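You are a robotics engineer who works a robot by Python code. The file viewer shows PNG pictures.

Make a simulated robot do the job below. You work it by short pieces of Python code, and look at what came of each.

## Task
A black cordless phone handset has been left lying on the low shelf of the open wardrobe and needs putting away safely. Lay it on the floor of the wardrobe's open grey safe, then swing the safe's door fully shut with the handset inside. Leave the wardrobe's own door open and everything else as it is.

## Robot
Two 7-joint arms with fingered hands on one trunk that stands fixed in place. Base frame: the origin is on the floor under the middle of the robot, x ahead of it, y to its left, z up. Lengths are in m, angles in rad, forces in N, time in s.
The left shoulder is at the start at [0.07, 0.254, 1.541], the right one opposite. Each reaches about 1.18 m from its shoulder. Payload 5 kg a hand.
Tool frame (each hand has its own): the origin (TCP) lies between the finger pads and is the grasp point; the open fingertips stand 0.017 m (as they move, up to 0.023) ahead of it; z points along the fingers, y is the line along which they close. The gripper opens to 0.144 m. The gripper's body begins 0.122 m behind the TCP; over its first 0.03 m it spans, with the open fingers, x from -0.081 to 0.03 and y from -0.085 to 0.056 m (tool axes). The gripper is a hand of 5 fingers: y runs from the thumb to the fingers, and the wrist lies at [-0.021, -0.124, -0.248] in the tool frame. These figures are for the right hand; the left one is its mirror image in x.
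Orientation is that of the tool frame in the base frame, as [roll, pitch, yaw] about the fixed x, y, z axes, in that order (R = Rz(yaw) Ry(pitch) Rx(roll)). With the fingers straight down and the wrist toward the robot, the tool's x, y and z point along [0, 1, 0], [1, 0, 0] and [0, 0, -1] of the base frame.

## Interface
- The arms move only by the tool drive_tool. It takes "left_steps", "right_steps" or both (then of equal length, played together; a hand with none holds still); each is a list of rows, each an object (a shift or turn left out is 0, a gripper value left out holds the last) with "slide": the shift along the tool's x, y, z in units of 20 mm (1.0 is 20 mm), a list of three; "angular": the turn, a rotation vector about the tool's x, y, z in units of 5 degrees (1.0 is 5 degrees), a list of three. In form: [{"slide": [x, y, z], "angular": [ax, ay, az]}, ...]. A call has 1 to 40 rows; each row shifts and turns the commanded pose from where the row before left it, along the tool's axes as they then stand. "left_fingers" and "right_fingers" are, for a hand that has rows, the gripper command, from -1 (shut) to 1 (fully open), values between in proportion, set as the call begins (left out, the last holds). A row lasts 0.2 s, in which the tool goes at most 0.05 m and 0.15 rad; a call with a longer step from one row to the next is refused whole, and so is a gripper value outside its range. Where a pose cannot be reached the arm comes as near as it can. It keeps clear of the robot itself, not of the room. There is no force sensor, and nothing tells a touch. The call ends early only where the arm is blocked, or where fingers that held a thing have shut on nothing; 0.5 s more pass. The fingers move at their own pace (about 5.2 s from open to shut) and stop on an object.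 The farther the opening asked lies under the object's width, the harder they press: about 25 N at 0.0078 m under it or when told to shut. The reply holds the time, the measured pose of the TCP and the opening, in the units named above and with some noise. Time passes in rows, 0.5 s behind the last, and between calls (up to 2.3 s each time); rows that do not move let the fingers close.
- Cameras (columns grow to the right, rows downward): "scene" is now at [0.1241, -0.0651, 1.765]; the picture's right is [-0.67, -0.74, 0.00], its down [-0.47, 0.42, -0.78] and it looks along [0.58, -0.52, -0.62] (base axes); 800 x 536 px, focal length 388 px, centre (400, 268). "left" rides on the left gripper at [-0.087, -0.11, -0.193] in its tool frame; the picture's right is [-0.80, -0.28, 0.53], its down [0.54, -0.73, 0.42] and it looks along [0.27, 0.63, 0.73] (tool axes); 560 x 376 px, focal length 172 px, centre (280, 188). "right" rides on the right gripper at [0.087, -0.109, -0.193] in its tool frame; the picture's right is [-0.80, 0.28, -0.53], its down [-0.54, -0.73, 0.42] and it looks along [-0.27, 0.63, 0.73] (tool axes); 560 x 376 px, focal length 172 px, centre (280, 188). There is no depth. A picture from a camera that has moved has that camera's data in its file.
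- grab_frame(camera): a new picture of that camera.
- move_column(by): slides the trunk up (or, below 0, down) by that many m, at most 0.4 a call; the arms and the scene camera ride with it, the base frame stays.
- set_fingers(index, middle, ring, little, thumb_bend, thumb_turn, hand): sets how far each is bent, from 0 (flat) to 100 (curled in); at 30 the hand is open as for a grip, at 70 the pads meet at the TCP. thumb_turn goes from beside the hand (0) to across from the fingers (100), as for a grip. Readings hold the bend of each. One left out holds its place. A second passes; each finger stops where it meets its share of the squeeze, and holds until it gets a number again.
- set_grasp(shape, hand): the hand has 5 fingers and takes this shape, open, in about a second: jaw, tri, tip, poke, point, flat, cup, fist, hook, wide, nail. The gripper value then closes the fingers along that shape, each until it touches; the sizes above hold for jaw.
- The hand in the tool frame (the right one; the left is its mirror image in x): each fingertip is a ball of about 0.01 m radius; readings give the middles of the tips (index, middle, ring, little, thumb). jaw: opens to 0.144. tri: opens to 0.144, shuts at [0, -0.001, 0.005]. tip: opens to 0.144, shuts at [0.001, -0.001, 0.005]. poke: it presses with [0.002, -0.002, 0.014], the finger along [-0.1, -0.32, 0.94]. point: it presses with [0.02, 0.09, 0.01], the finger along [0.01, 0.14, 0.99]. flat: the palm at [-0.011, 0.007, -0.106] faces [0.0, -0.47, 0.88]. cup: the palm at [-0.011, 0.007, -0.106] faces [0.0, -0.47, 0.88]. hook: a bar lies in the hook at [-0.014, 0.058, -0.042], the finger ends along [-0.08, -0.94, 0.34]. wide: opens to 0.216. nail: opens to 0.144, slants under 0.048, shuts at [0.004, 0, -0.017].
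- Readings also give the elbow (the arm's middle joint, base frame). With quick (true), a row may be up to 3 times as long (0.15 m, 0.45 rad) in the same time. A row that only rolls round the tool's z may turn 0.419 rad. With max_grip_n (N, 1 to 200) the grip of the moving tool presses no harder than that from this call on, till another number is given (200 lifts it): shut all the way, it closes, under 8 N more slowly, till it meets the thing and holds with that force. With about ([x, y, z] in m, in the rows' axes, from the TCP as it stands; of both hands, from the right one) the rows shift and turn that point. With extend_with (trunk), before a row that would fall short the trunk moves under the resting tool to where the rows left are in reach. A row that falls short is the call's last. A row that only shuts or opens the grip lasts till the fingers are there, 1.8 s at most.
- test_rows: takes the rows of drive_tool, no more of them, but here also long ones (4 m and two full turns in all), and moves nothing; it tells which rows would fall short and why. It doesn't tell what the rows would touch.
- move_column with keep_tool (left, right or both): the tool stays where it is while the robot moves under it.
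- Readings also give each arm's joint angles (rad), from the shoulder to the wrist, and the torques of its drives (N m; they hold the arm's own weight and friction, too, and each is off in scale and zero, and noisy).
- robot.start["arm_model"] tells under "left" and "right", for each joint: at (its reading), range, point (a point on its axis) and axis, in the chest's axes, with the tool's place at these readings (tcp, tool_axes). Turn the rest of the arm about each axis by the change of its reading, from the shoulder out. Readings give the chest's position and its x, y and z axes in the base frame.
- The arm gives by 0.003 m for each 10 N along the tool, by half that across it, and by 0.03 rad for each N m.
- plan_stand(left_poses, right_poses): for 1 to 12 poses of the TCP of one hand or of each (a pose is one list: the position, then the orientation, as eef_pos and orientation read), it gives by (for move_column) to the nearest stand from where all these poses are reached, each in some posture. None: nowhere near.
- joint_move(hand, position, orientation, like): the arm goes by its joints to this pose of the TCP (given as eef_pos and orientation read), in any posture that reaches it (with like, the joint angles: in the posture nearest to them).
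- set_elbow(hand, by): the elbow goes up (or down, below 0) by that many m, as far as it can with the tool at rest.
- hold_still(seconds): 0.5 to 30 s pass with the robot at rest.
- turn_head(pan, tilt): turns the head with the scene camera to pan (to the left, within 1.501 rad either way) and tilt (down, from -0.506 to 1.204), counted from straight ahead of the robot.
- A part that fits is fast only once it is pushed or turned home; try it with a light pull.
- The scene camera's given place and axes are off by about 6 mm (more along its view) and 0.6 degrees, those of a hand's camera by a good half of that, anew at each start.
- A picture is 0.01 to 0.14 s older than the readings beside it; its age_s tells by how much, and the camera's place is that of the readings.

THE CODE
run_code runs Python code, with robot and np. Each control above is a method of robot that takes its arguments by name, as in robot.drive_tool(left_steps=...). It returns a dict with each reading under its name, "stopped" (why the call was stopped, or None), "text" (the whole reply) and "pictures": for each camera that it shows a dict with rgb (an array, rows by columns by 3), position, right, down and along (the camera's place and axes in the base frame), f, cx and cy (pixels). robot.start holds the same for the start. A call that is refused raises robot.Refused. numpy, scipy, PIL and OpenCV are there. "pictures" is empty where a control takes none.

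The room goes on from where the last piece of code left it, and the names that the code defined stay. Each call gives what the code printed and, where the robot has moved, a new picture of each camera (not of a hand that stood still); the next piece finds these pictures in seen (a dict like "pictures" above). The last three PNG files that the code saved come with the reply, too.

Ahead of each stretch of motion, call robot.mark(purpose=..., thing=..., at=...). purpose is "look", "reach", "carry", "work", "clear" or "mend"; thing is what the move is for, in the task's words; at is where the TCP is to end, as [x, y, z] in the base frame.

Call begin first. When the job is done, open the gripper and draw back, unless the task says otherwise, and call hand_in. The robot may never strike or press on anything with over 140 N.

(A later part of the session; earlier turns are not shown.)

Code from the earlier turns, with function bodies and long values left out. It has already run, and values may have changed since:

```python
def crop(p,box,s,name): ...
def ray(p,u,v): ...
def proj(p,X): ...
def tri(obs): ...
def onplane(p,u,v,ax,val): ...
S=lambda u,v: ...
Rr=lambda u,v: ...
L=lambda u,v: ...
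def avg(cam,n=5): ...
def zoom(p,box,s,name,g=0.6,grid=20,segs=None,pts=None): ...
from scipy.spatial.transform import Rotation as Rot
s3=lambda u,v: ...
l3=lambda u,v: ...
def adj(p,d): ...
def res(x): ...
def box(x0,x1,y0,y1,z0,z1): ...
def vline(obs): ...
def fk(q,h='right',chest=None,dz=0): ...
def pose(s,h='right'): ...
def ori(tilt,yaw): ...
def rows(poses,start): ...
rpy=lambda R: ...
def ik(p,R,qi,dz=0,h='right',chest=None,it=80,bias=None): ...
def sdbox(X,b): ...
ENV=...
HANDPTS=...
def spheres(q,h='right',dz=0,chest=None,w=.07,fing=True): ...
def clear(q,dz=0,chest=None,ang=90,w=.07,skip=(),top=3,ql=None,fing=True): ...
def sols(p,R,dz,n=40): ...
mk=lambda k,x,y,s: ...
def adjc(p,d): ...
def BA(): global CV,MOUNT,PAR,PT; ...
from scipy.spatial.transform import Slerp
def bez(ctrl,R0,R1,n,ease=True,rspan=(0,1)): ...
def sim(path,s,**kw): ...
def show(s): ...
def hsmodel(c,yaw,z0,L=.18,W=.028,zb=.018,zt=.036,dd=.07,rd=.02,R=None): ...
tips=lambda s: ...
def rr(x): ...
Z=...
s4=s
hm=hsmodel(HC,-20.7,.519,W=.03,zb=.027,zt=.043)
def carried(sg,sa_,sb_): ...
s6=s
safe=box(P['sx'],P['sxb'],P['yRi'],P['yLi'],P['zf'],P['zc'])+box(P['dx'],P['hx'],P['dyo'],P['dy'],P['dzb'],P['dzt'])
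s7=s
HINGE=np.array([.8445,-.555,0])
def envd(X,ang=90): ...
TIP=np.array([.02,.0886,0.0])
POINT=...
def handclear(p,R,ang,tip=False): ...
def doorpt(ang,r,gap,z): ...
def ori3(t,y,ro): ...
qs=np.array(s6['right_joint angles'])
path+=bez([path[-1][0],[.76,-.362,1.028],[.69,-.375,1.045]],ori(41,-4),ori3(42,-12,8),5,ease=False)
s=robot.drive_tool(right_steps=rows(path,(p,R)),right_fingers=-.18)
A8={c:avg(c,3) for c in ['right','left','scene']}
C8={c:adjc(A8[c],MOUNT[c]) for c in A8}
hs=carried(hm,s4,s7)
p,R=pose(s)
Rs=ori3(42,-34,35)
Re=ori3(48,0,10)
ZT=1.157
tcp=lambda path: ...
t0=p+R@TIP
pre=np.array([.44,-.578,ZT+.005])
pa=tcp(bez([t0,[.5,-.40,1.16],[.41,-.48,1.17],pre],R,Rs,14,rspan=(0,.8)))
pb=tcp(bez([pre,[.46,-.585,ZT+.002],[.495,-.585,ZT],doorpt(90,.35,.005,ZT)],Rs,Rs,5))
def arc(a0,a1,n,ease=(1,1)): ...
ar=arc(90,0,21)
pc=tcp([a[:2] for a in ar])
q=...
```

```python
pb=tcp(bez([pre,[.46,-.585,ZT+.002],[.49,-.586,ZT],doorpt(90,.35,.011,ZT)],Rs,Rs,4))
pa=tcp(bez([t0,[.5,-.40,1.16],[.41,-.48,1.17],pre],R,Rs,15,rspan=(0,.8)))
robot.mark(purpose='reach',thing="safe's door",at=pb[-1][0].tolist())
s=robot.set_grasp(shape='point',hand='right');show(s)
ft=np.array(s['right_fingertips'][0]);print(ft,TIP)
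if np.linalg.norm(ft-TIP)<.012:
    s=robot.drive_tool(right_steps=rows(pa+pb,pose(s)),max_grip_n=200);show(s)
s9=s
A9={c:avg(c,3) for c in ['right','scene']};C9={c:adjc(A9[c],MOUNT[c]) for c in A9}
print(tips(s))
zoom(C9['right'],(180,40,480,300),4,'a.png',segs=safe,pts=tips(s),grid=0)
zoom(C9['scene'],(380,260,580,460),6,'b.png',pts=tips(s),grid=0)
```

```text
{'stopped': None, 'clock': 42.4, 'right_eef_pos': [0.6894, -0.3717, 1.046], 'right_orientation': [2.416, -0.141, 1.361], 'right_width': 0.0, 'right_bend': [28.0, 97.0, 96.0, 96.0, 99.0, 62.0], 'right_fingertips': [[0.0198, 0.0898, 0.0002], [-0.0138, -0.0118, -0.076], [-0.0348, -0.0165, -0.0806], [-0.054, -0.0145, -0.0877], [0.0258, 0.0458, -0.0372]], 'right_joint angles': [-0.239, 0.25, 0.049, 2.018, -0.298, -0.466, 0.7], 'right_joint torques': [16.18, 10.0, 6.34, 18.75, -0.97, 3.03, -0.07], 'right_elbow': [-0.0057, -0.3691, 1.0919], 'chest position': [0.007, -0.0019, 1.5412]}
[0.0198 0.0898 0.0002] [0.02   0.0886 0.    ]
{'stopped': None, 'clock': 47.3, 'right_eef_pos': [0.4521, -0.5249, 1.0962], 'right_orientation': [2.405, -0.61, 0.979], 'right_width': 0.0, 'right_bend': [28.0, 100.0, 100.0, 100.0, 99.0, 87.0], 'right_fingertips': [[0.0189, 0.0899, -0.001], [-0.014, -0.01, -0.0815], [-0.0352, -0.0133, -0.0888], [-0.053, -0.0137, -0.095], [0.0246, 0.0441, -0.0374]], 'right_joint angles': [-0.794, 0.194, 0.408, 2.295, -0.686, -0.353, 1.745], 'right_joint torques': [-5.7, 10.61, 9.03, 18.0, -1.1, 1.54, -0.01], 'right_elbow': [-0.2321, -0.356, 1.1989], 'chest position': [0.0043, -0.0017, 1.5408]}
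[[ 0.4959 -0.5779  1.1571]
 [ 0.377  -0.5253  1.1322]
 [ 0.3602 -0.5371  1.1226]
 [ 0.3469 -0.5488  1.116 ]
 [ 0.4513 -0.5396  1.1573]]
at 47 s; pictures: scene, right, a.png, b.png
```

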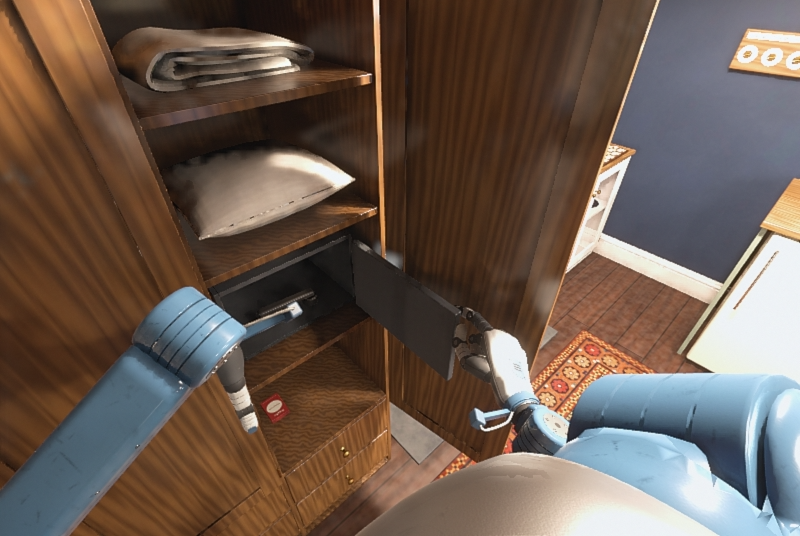

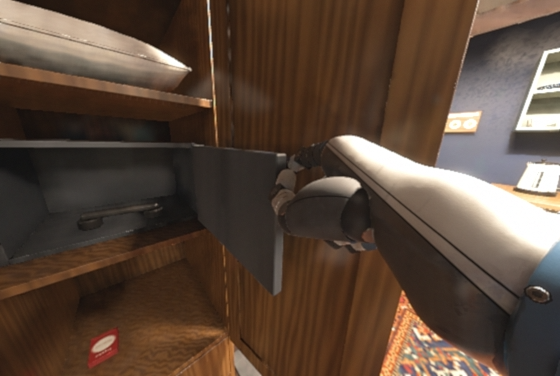

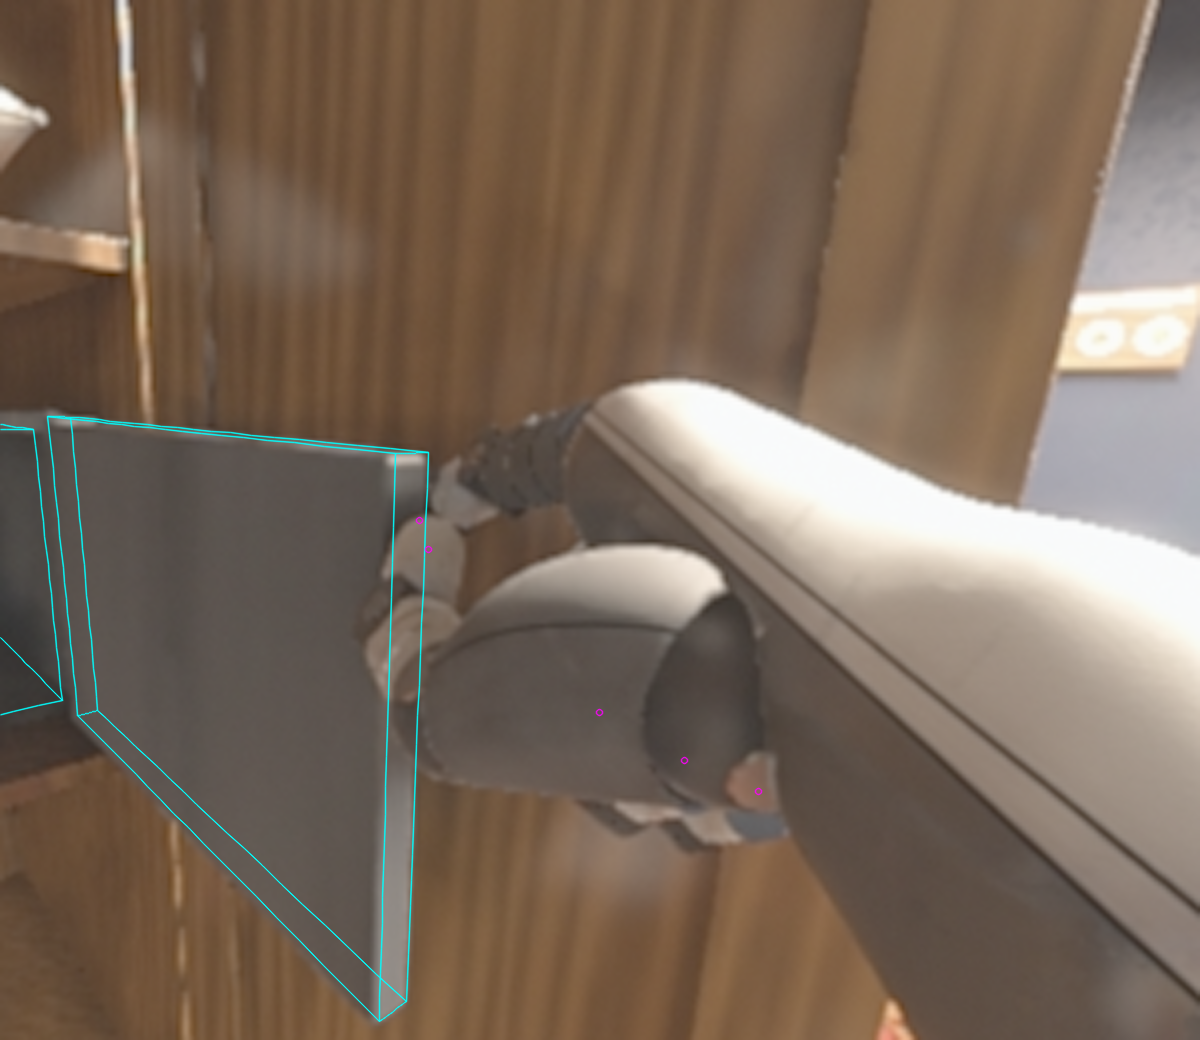

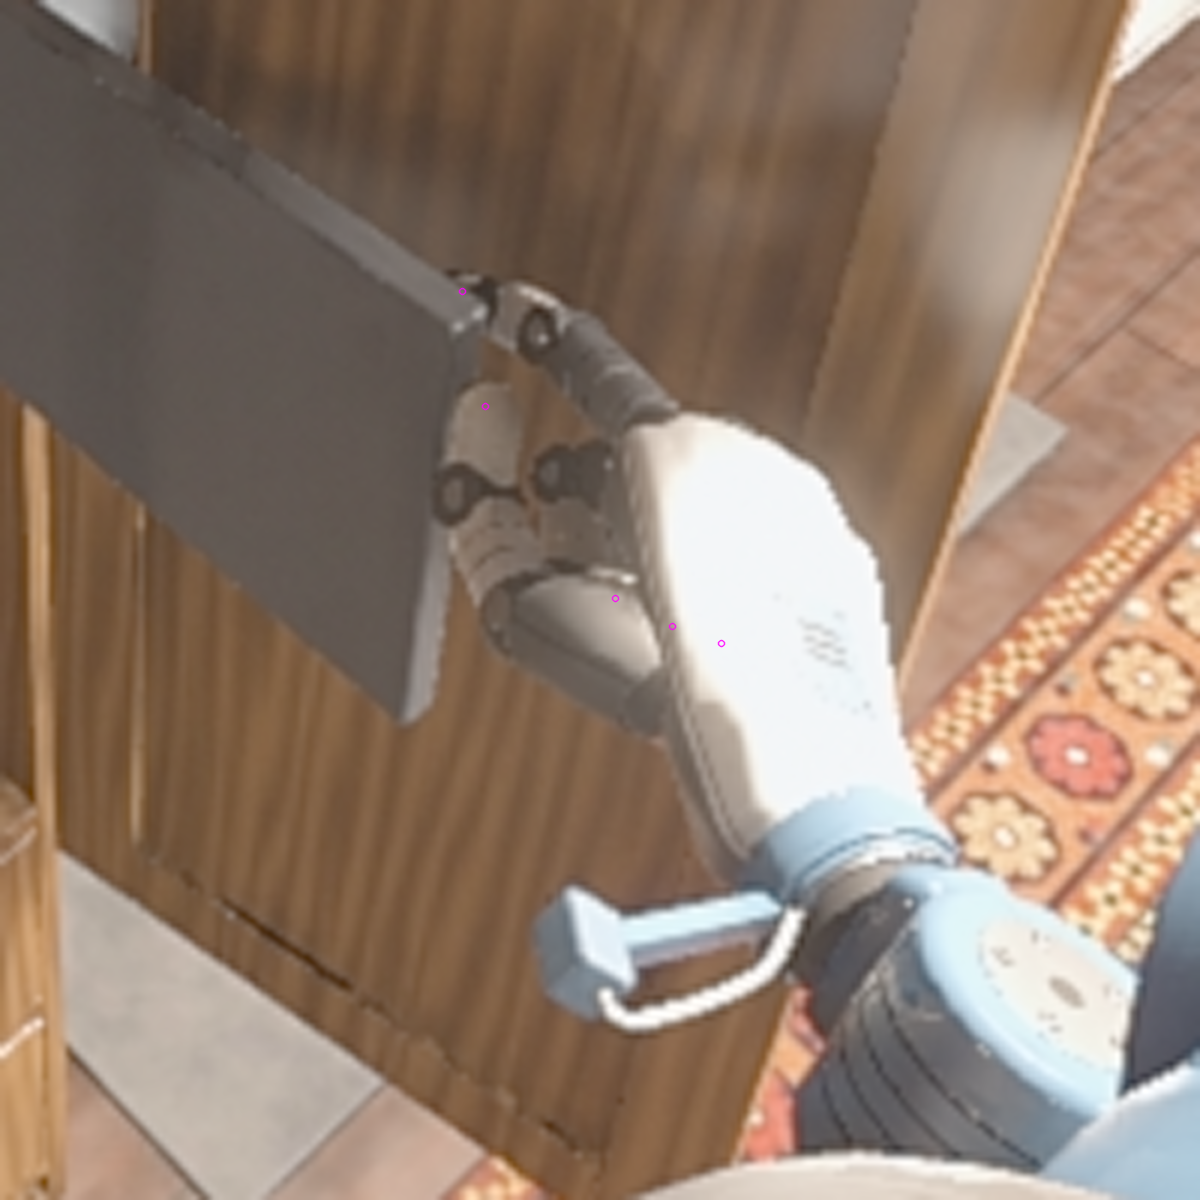

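```python
TIP=np.array([.0192,.0898,-.0005])
POINT=[([.02,.084,-.045],.011),([.015,.06,-.075],.013),([.012,.035,-.1],.022),([-.06,.03,-.11],.022),([-.016,.02,-.05],.015),([-.04,.02,-.055],.015),([-.068,.02,-.065],.013),([.0246,.0441,-.0374],.011),([.028,.015,-.035],.013)]+HANDPTS
def arc(a0,a1,n,ease=(1,1)):
    w=np.ones(n)
    if ease[0]:w[:4]=[.25,.35,.55,.8]
    if ease[1]:w[-5:]=[.85,.7,.5,.35,.2]
    o=[];sl=Slerp([0,1],Rot.from_matrix([Rs,Re]))
    for a in a0+(a1-a0)*np.cumsum(w)/w.sum():
        u=np.clip((90-a)/90,0,1);o.append((doorpt(a,.351-.011*np.clip((u-.2)/.6,0,1),0,ZT),sl(np.clip((u-.15)/.7,0,1)).as_matrix(),a))
    return o
ar=arc(92,11,23);pc=tcp([a[:2] for a in ar]);p,R=pose(s)
print([(round(an[2]),handclear(a,b,an[2])[0]) for (a,b),an in zip(pc,ar)])
t=robot.test_rows(right_steps=rows(pc,(p,R)))['text'];print(t)
if t.startswith('every'):
    robot.mark(purpose='work',thing="safe's door",at=pc[-1][0].tolist())
    s=robot.drive_tool(right_steps=rows(pc,(p,R)));show(s)
s10=s
A10={c:avg(c,3) for c in ['right','scene','left']};C10={c:adjc(A10[c],MOUNT[c]) for c in A10}
def doorsegs(a):
    Rz=Rot.from_euler('z',a,degrees=True);return [(HINGE+Rz.apply(u),HINGE+Rz.apply(v)) for u,v in box(0,.017,.003,.377,.954,1.186)]
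print(tips(s))
zoom(C10['right'],(100,0,460,300),3,'a.png',segs=doorsegs(11),pts=tips(s),grid=0)
zoom(C10['scene'],(190,210,410,420),5,'b.png',segs=doorsegs(11),pts=tips(s),grid=0)
zoom(C10['left'],(240,0,500,220),5,'c.png',segs=doorsegs(11),pts=tips(s),grid=0)
```

```text
[(91, (-0.0, 'sdoor', 0)), (89, (0.0, 'sdoor', 0)), (87, (0.001, 'sdoor', 0)), (83, (0.003, 'sdoor', 0)), (79, (0.005, 'sdoor', 0)), (75, (0.007, 'sdoor', 0)), (70, (0.009, 'sdoor', 0)), (66, (0.012, 'sdoor', 0)), (62, (0.014, 'sdoor', 0)), (57, (0.017, 'sdoor', 0)), (53, (0.02, 'sdoor', 0)), (49, (0.023, 'sdoor', 0)), (44, (0.025, 'sdoor', 0)), (40, (0.028, 'sdoor', 0)), (35, (0.03, 'sdoor', 0)), (31, (0.032, 'sdoor', 0)), (27, (0.033, 'sdoor', 0)), (22, (0.034, 'sdoor', 0)), (19, (0.035, 'sdoor', 0)), (16, (0.036, 'sdoor', 0)), (13, (0.036, 'sdoor', 0)), (12, (0.036, 'sdoor', 0)), (11, (0.036, 'sdoor', 0))]
every row is in reach
right fingertips at the last pose, as now bent (base frame): [[0.768, -0.224, 1.156], [0.641, -0.254, 1.132], [0.634, -0.275, 1.131], [0.629, -0.293, 1.131], [0.71, -0.217, 1.149]]
{'stopped': None, 'clock': 52.3, 'right_eef_pos': [0.7086, -0.2314, 1.0878], 'right_orientation': [2.305, -0.18, 1.571], 'right_width': 0.0, 'right_bend': [28.0, 100.0, 100.0, 100.0, 99.0, 87.0], 'right_fingertips': [[0.0189, 0.0899, -0.001], [-0.014, -0.01, -0.0815], [-0.0352, -0.0133, -0.0888], [-0.053, -0.0137, -0.095], [0.0246, 0.0441, -0.0374]], 'right_joint angles': [-0.122, 0.482, -0.342, 2.046, -0.714, -0.545, 1.283], 'right_joint torques': [17.16, 10.69, 10.35, 18.77, -1.8, 1.57, 0.02], 'right_elbow': [0.0518, -0.4591, 1.1196], 'chest position': [0.0069, -0.0023, 1.5406]}
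[[ 0.7681 -0.2249  1.1575]
 [ 0.6414 -0.2536  1.1317]
 [ 0.6338 -0.2749  1.1303]
 [ 0.6289 -0.2931  1.1309]
 [ 0.7104 -0.2175  1.1491]]
at 52 s; pictures: scene, right, a.png, b.png, c.png
```

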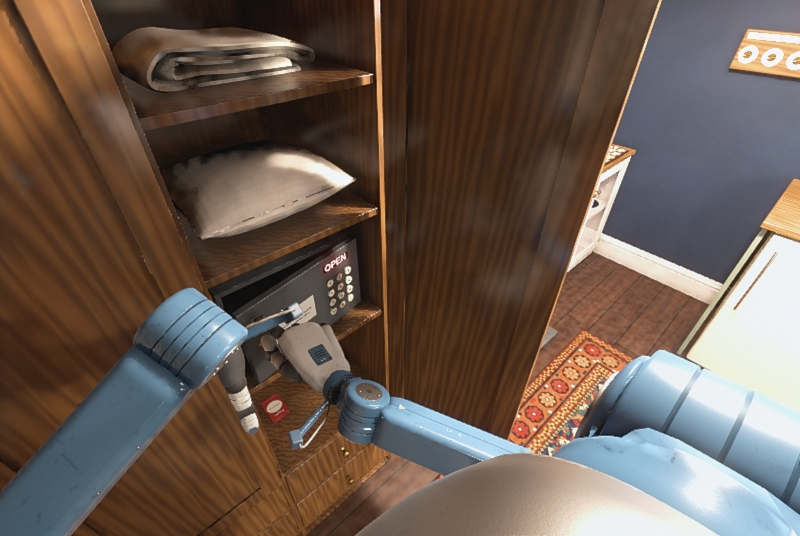

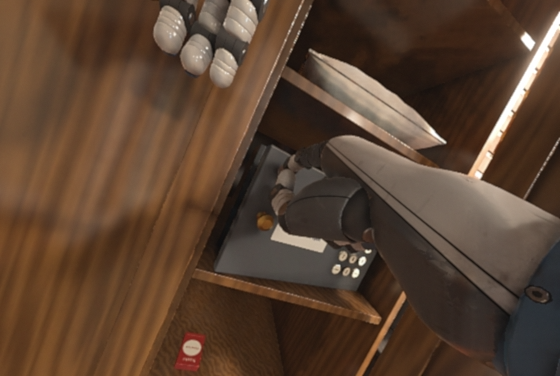

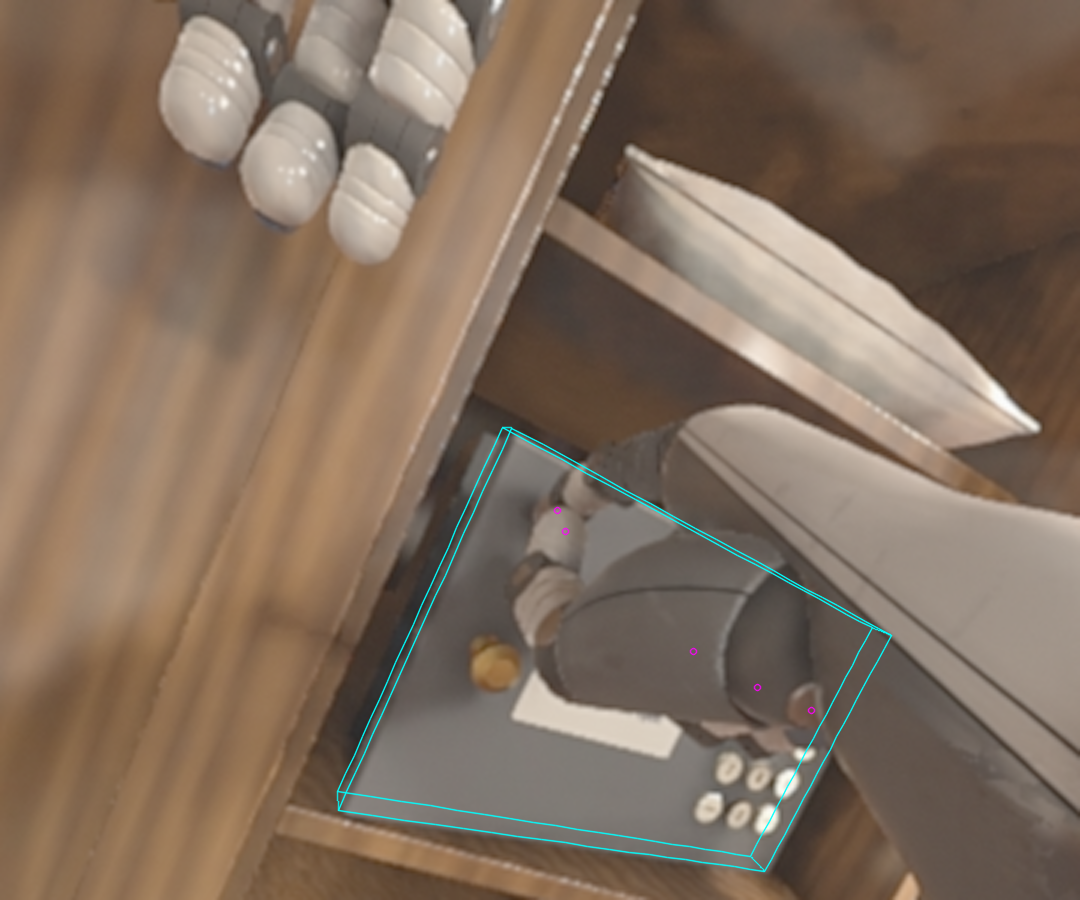

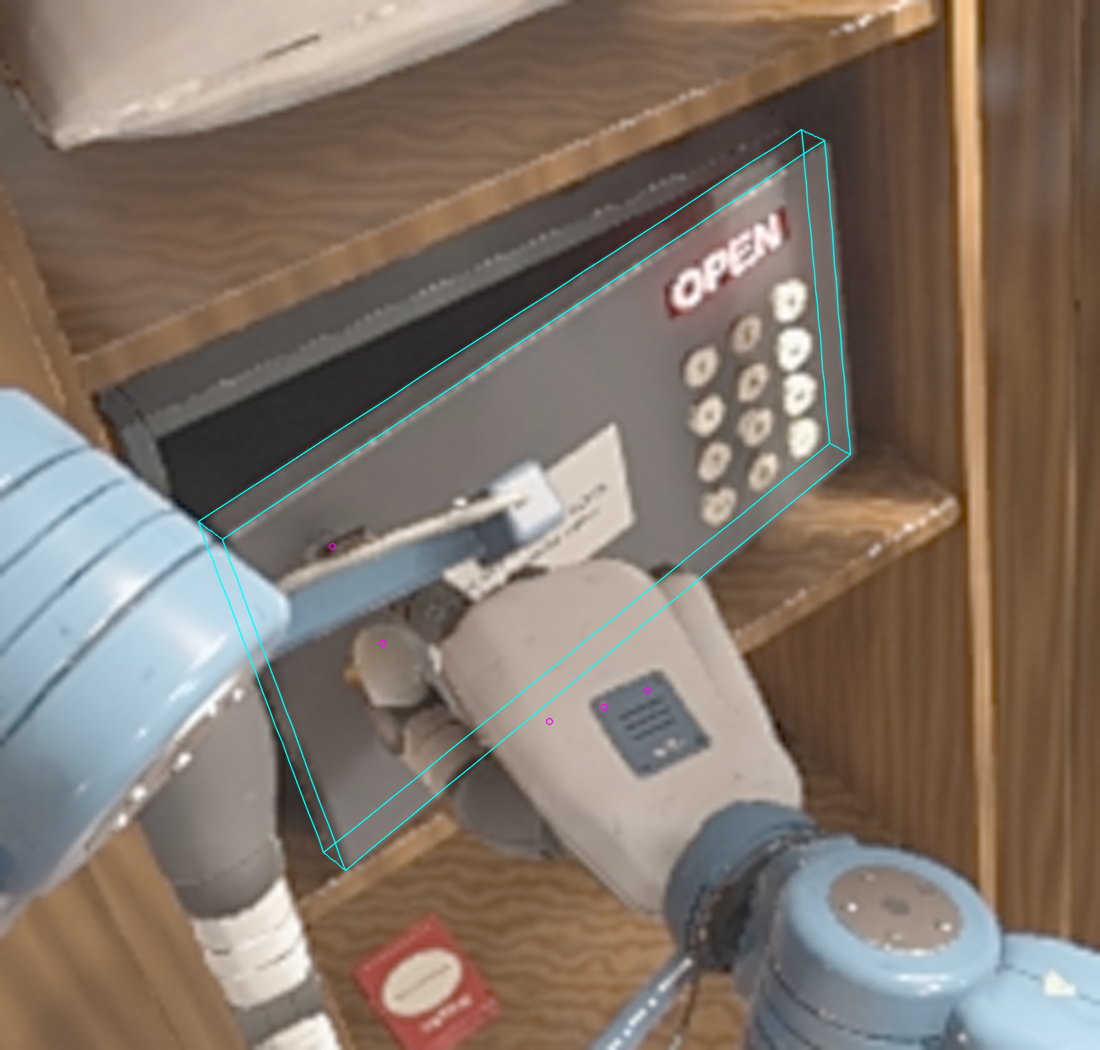

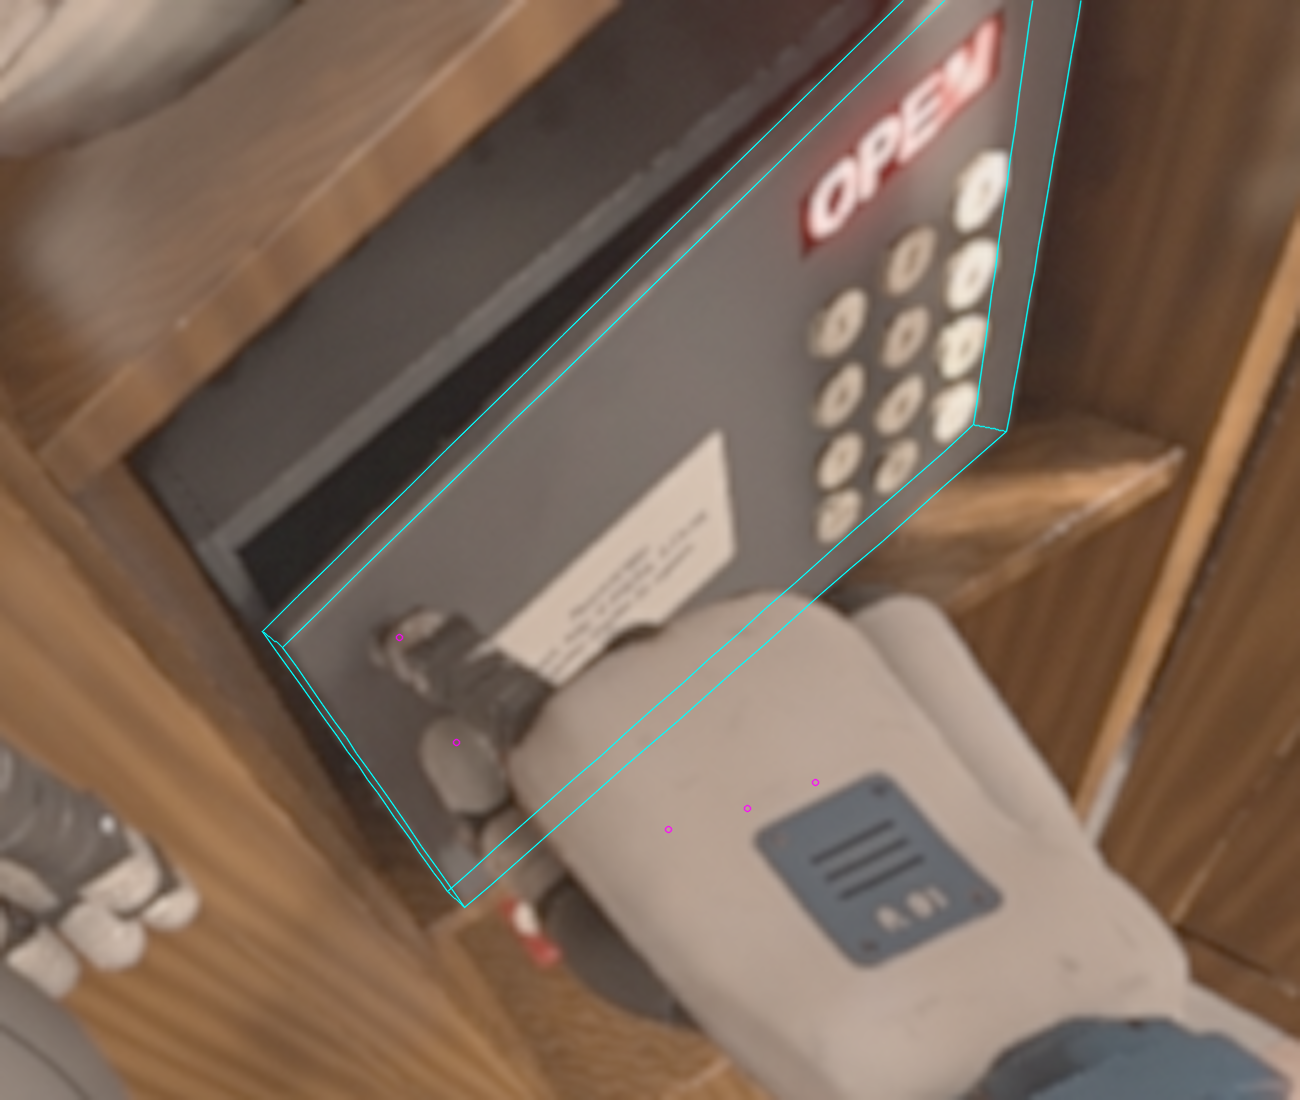

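```python
p,R=pose(s)
xs=[.775,.786,.798,.809,.818,.825,.830,.834,.8365,.8385]
path=tcp([(np.array([x,-.555+np.sqrt(.34**2-(.8445-x)**2),ZT]),Re) for x in xs])
robot.mark(purpose='work',thing="safe's door",at=path[-1][0].tolist())
s=robot.drive_tool(right_steps=rows(path,(p,R)));show(s);s11=s
print(path[-1][0],tips(s)[0])
A11={c:avg(c,3) for c in ['right','scene','left']};C11={c:adjc(A11[c],MOUNT[c]) for c in A11}
zoom(C11['right'],(160,80,420,320),4,'a.png',segs=doorsegs(0),grid=0)
zoom(C11['scene'],(190,210,410,400),6,'b.png',grid=0)
zoom(C11['left'],(250,0,470,190),6,'c.png',grid=0)
```

```text
{'stopped': None, 'clock': 54.7, 'right_eef_pos': [0.7754, -0.223, 1.0891], 'right_orientation': [2.285, -0.169, 1.575], 'right_width': 0.1363, 'right_bend': [30.0, 100.0, 100.0, 100.0, 99.0, 87.0], 'right_fingertips': [[0.0183, 0.085, 0.0017], [-0.014, -0.01, -0.0815], [-0.0352, -0.0133, -0.0888], [-0.053, -0.0137, -0.095], [0.0246, 0.0441, -0.0374]], 'right_joint angles': [0.028, 0.442, -0.379, 1.906, -0.695, -0.518, 1.262], 'right_joint torques': [27.3, 9.25, 11.69, 16.68, -1.52, 1.26, -0.02], 'right_elbow': [0.1143, -0.4422, 1.115], 'chest position': [0.0036, -0.0015, 1.5388]}
[ 0.7788 -0.2223  1.0876] [ 0.8323 -0.2153  1.1544]
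at 55 s; pictures: scene, right, a.png, b.png, c.png
```

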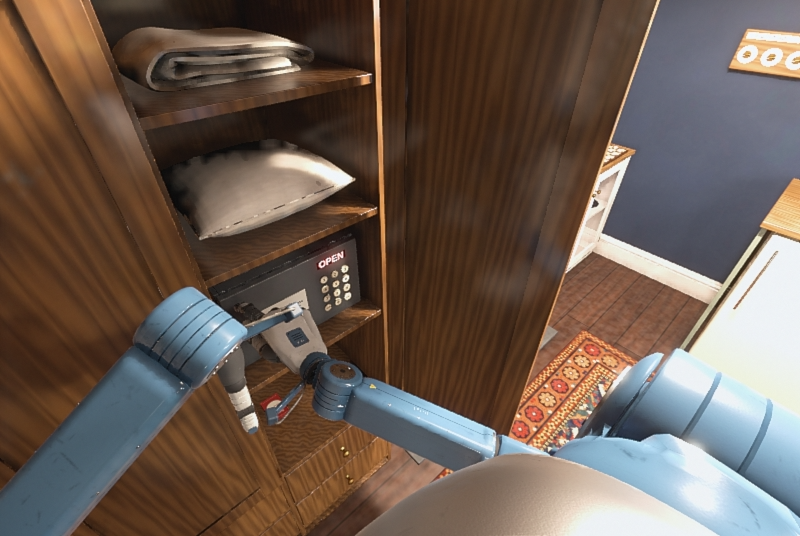

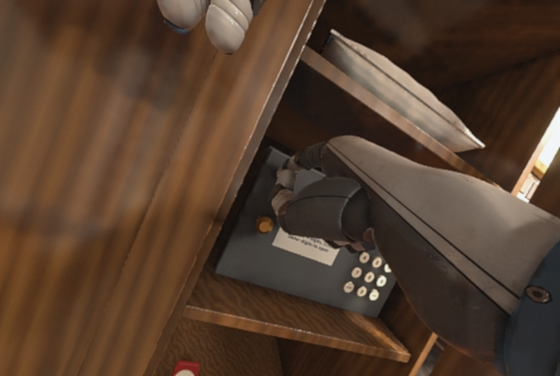

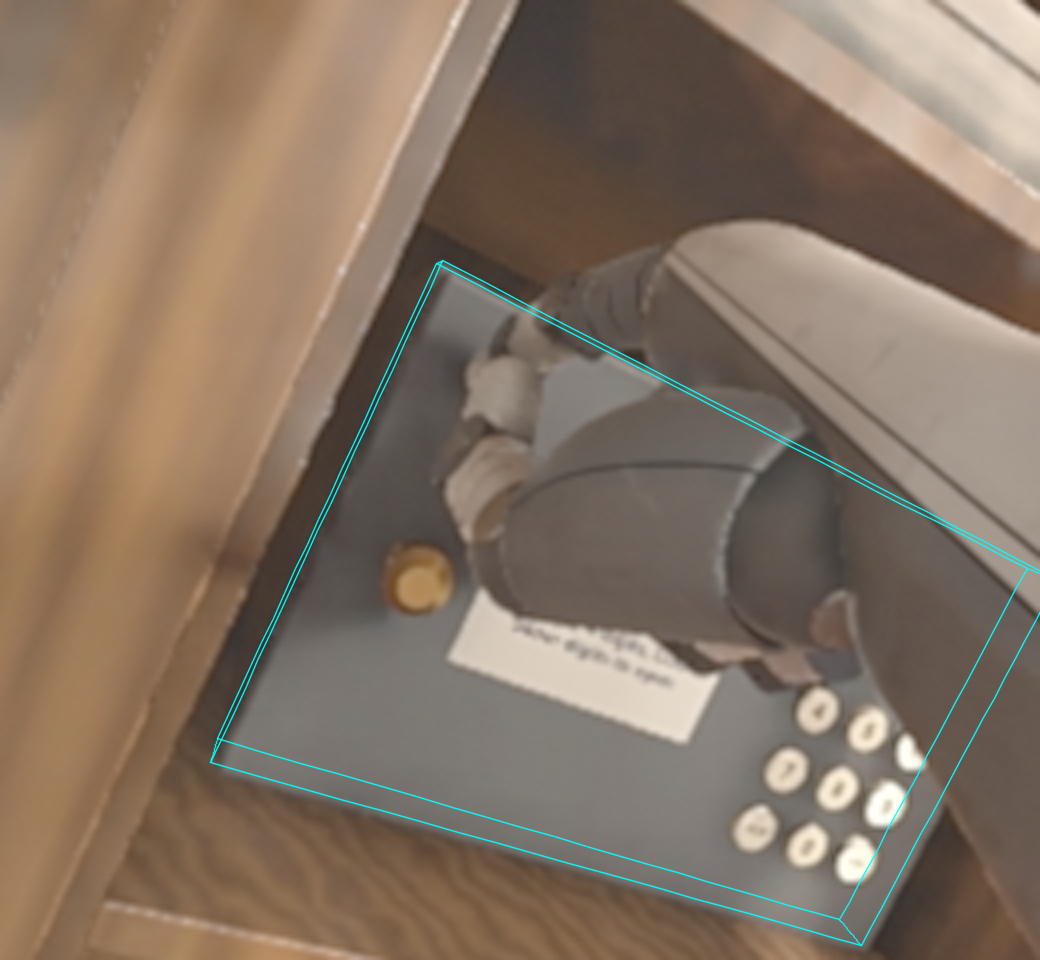

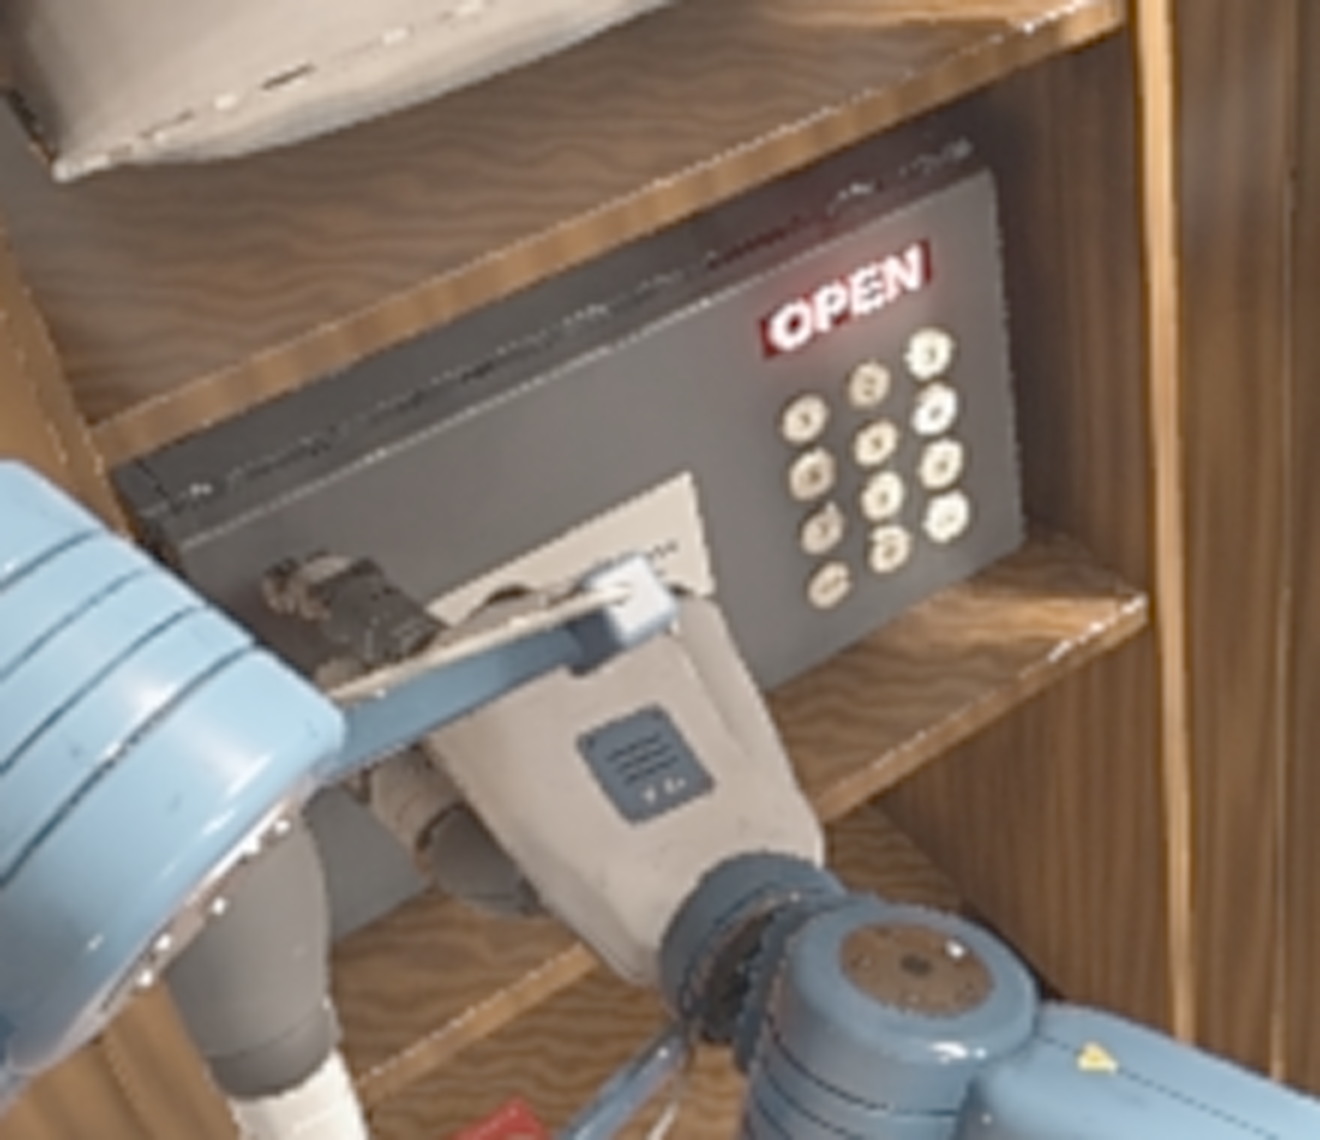

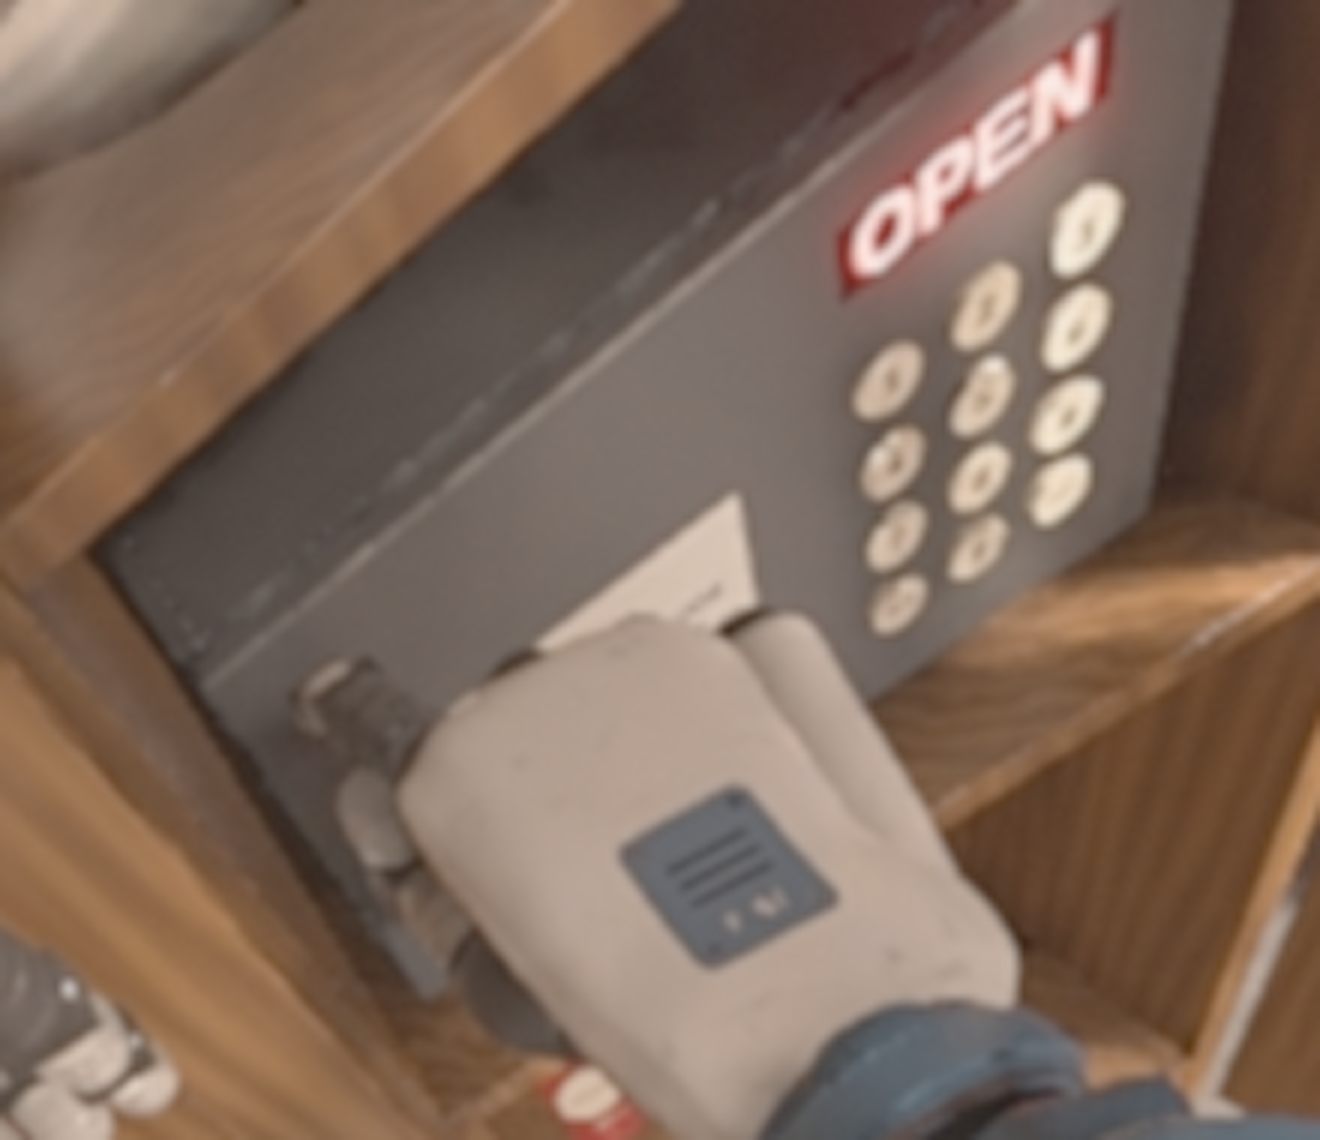

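```python
p,R=pose(s)
path=bez([p,p+[-.09,-.005,0],[.58,-.33,1.09]],R,ori3(42,-5,3),10,rspan=(.2,1))
sim(path,s,ang=0,fing=False)
robot.mark(purpose='clear',thing="safe's door",at=path[-1][0].tolist())
s=robot.drive_tool(right_steps=rows(path,(p,R)))
s=robot.set_grasp(shape='jaw',hand='right');show(s)
A12={c:avg(c,4) for c in ['right','scene','left']};C12={c:adjc(A12[c],MOUNT[c]) for c in A12}
zoom(C12['right'],(100,60,400,320),4,'a.png',segs=doorsegs(0),grid=0)
zoom(C12['scene'],(190,210,410,430),5,'b.png',grid=0)
zoom(C12['left'],(250,0,470,190),6,'c.png',grid=0)
```

```text
sim [((0.052, 'Lhand10', 'hand5'), 1, True), ((0.052, 'Lhand10', 'hand5'), 2, True), ((0.057, 'Lhand10', 'hand5'), 0, True)] True [-0.45  0.69 -0.18  2.29 -0.67 -0.67  1.27] [-0.059  -0.5438  1.1951]
{'stopped': None, 'clock': 58.1, 'right_eef_pos': [0.5845, -0.3293, 1.0922], 'right_orientation': [2.424, -0.052, 1.484], 'right_width': 0.1322, 'right_bend': [30.0, 37.0, 33.0, 42.0, 32.0, 96.0], 'right_fingertips': [[0.0086, 0.0802, 0.0053], [-0.0159, 0.0701, 0.0066], [-0.0391, 0.0763, 0.0006], [-0.0628, 0.0648, -0.0203], [0.001, -0.0779, 0.0042]], 'right_joint angles': [-0.438, 0.702, -0.192, 2.304, -0.646, -0.702, 1.258], 'right_joint torques': [7.75, 16.1, 11.79, 16.98, -2.19, 1.19, 0.0], 'right_elbow': [-0.0532, -0.5505, 1.1973], 'chest position': [0.0046, -0.0039, 1.5407]}
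at 58 s; pictures: scene, right, a.png, b.png, c.png
```

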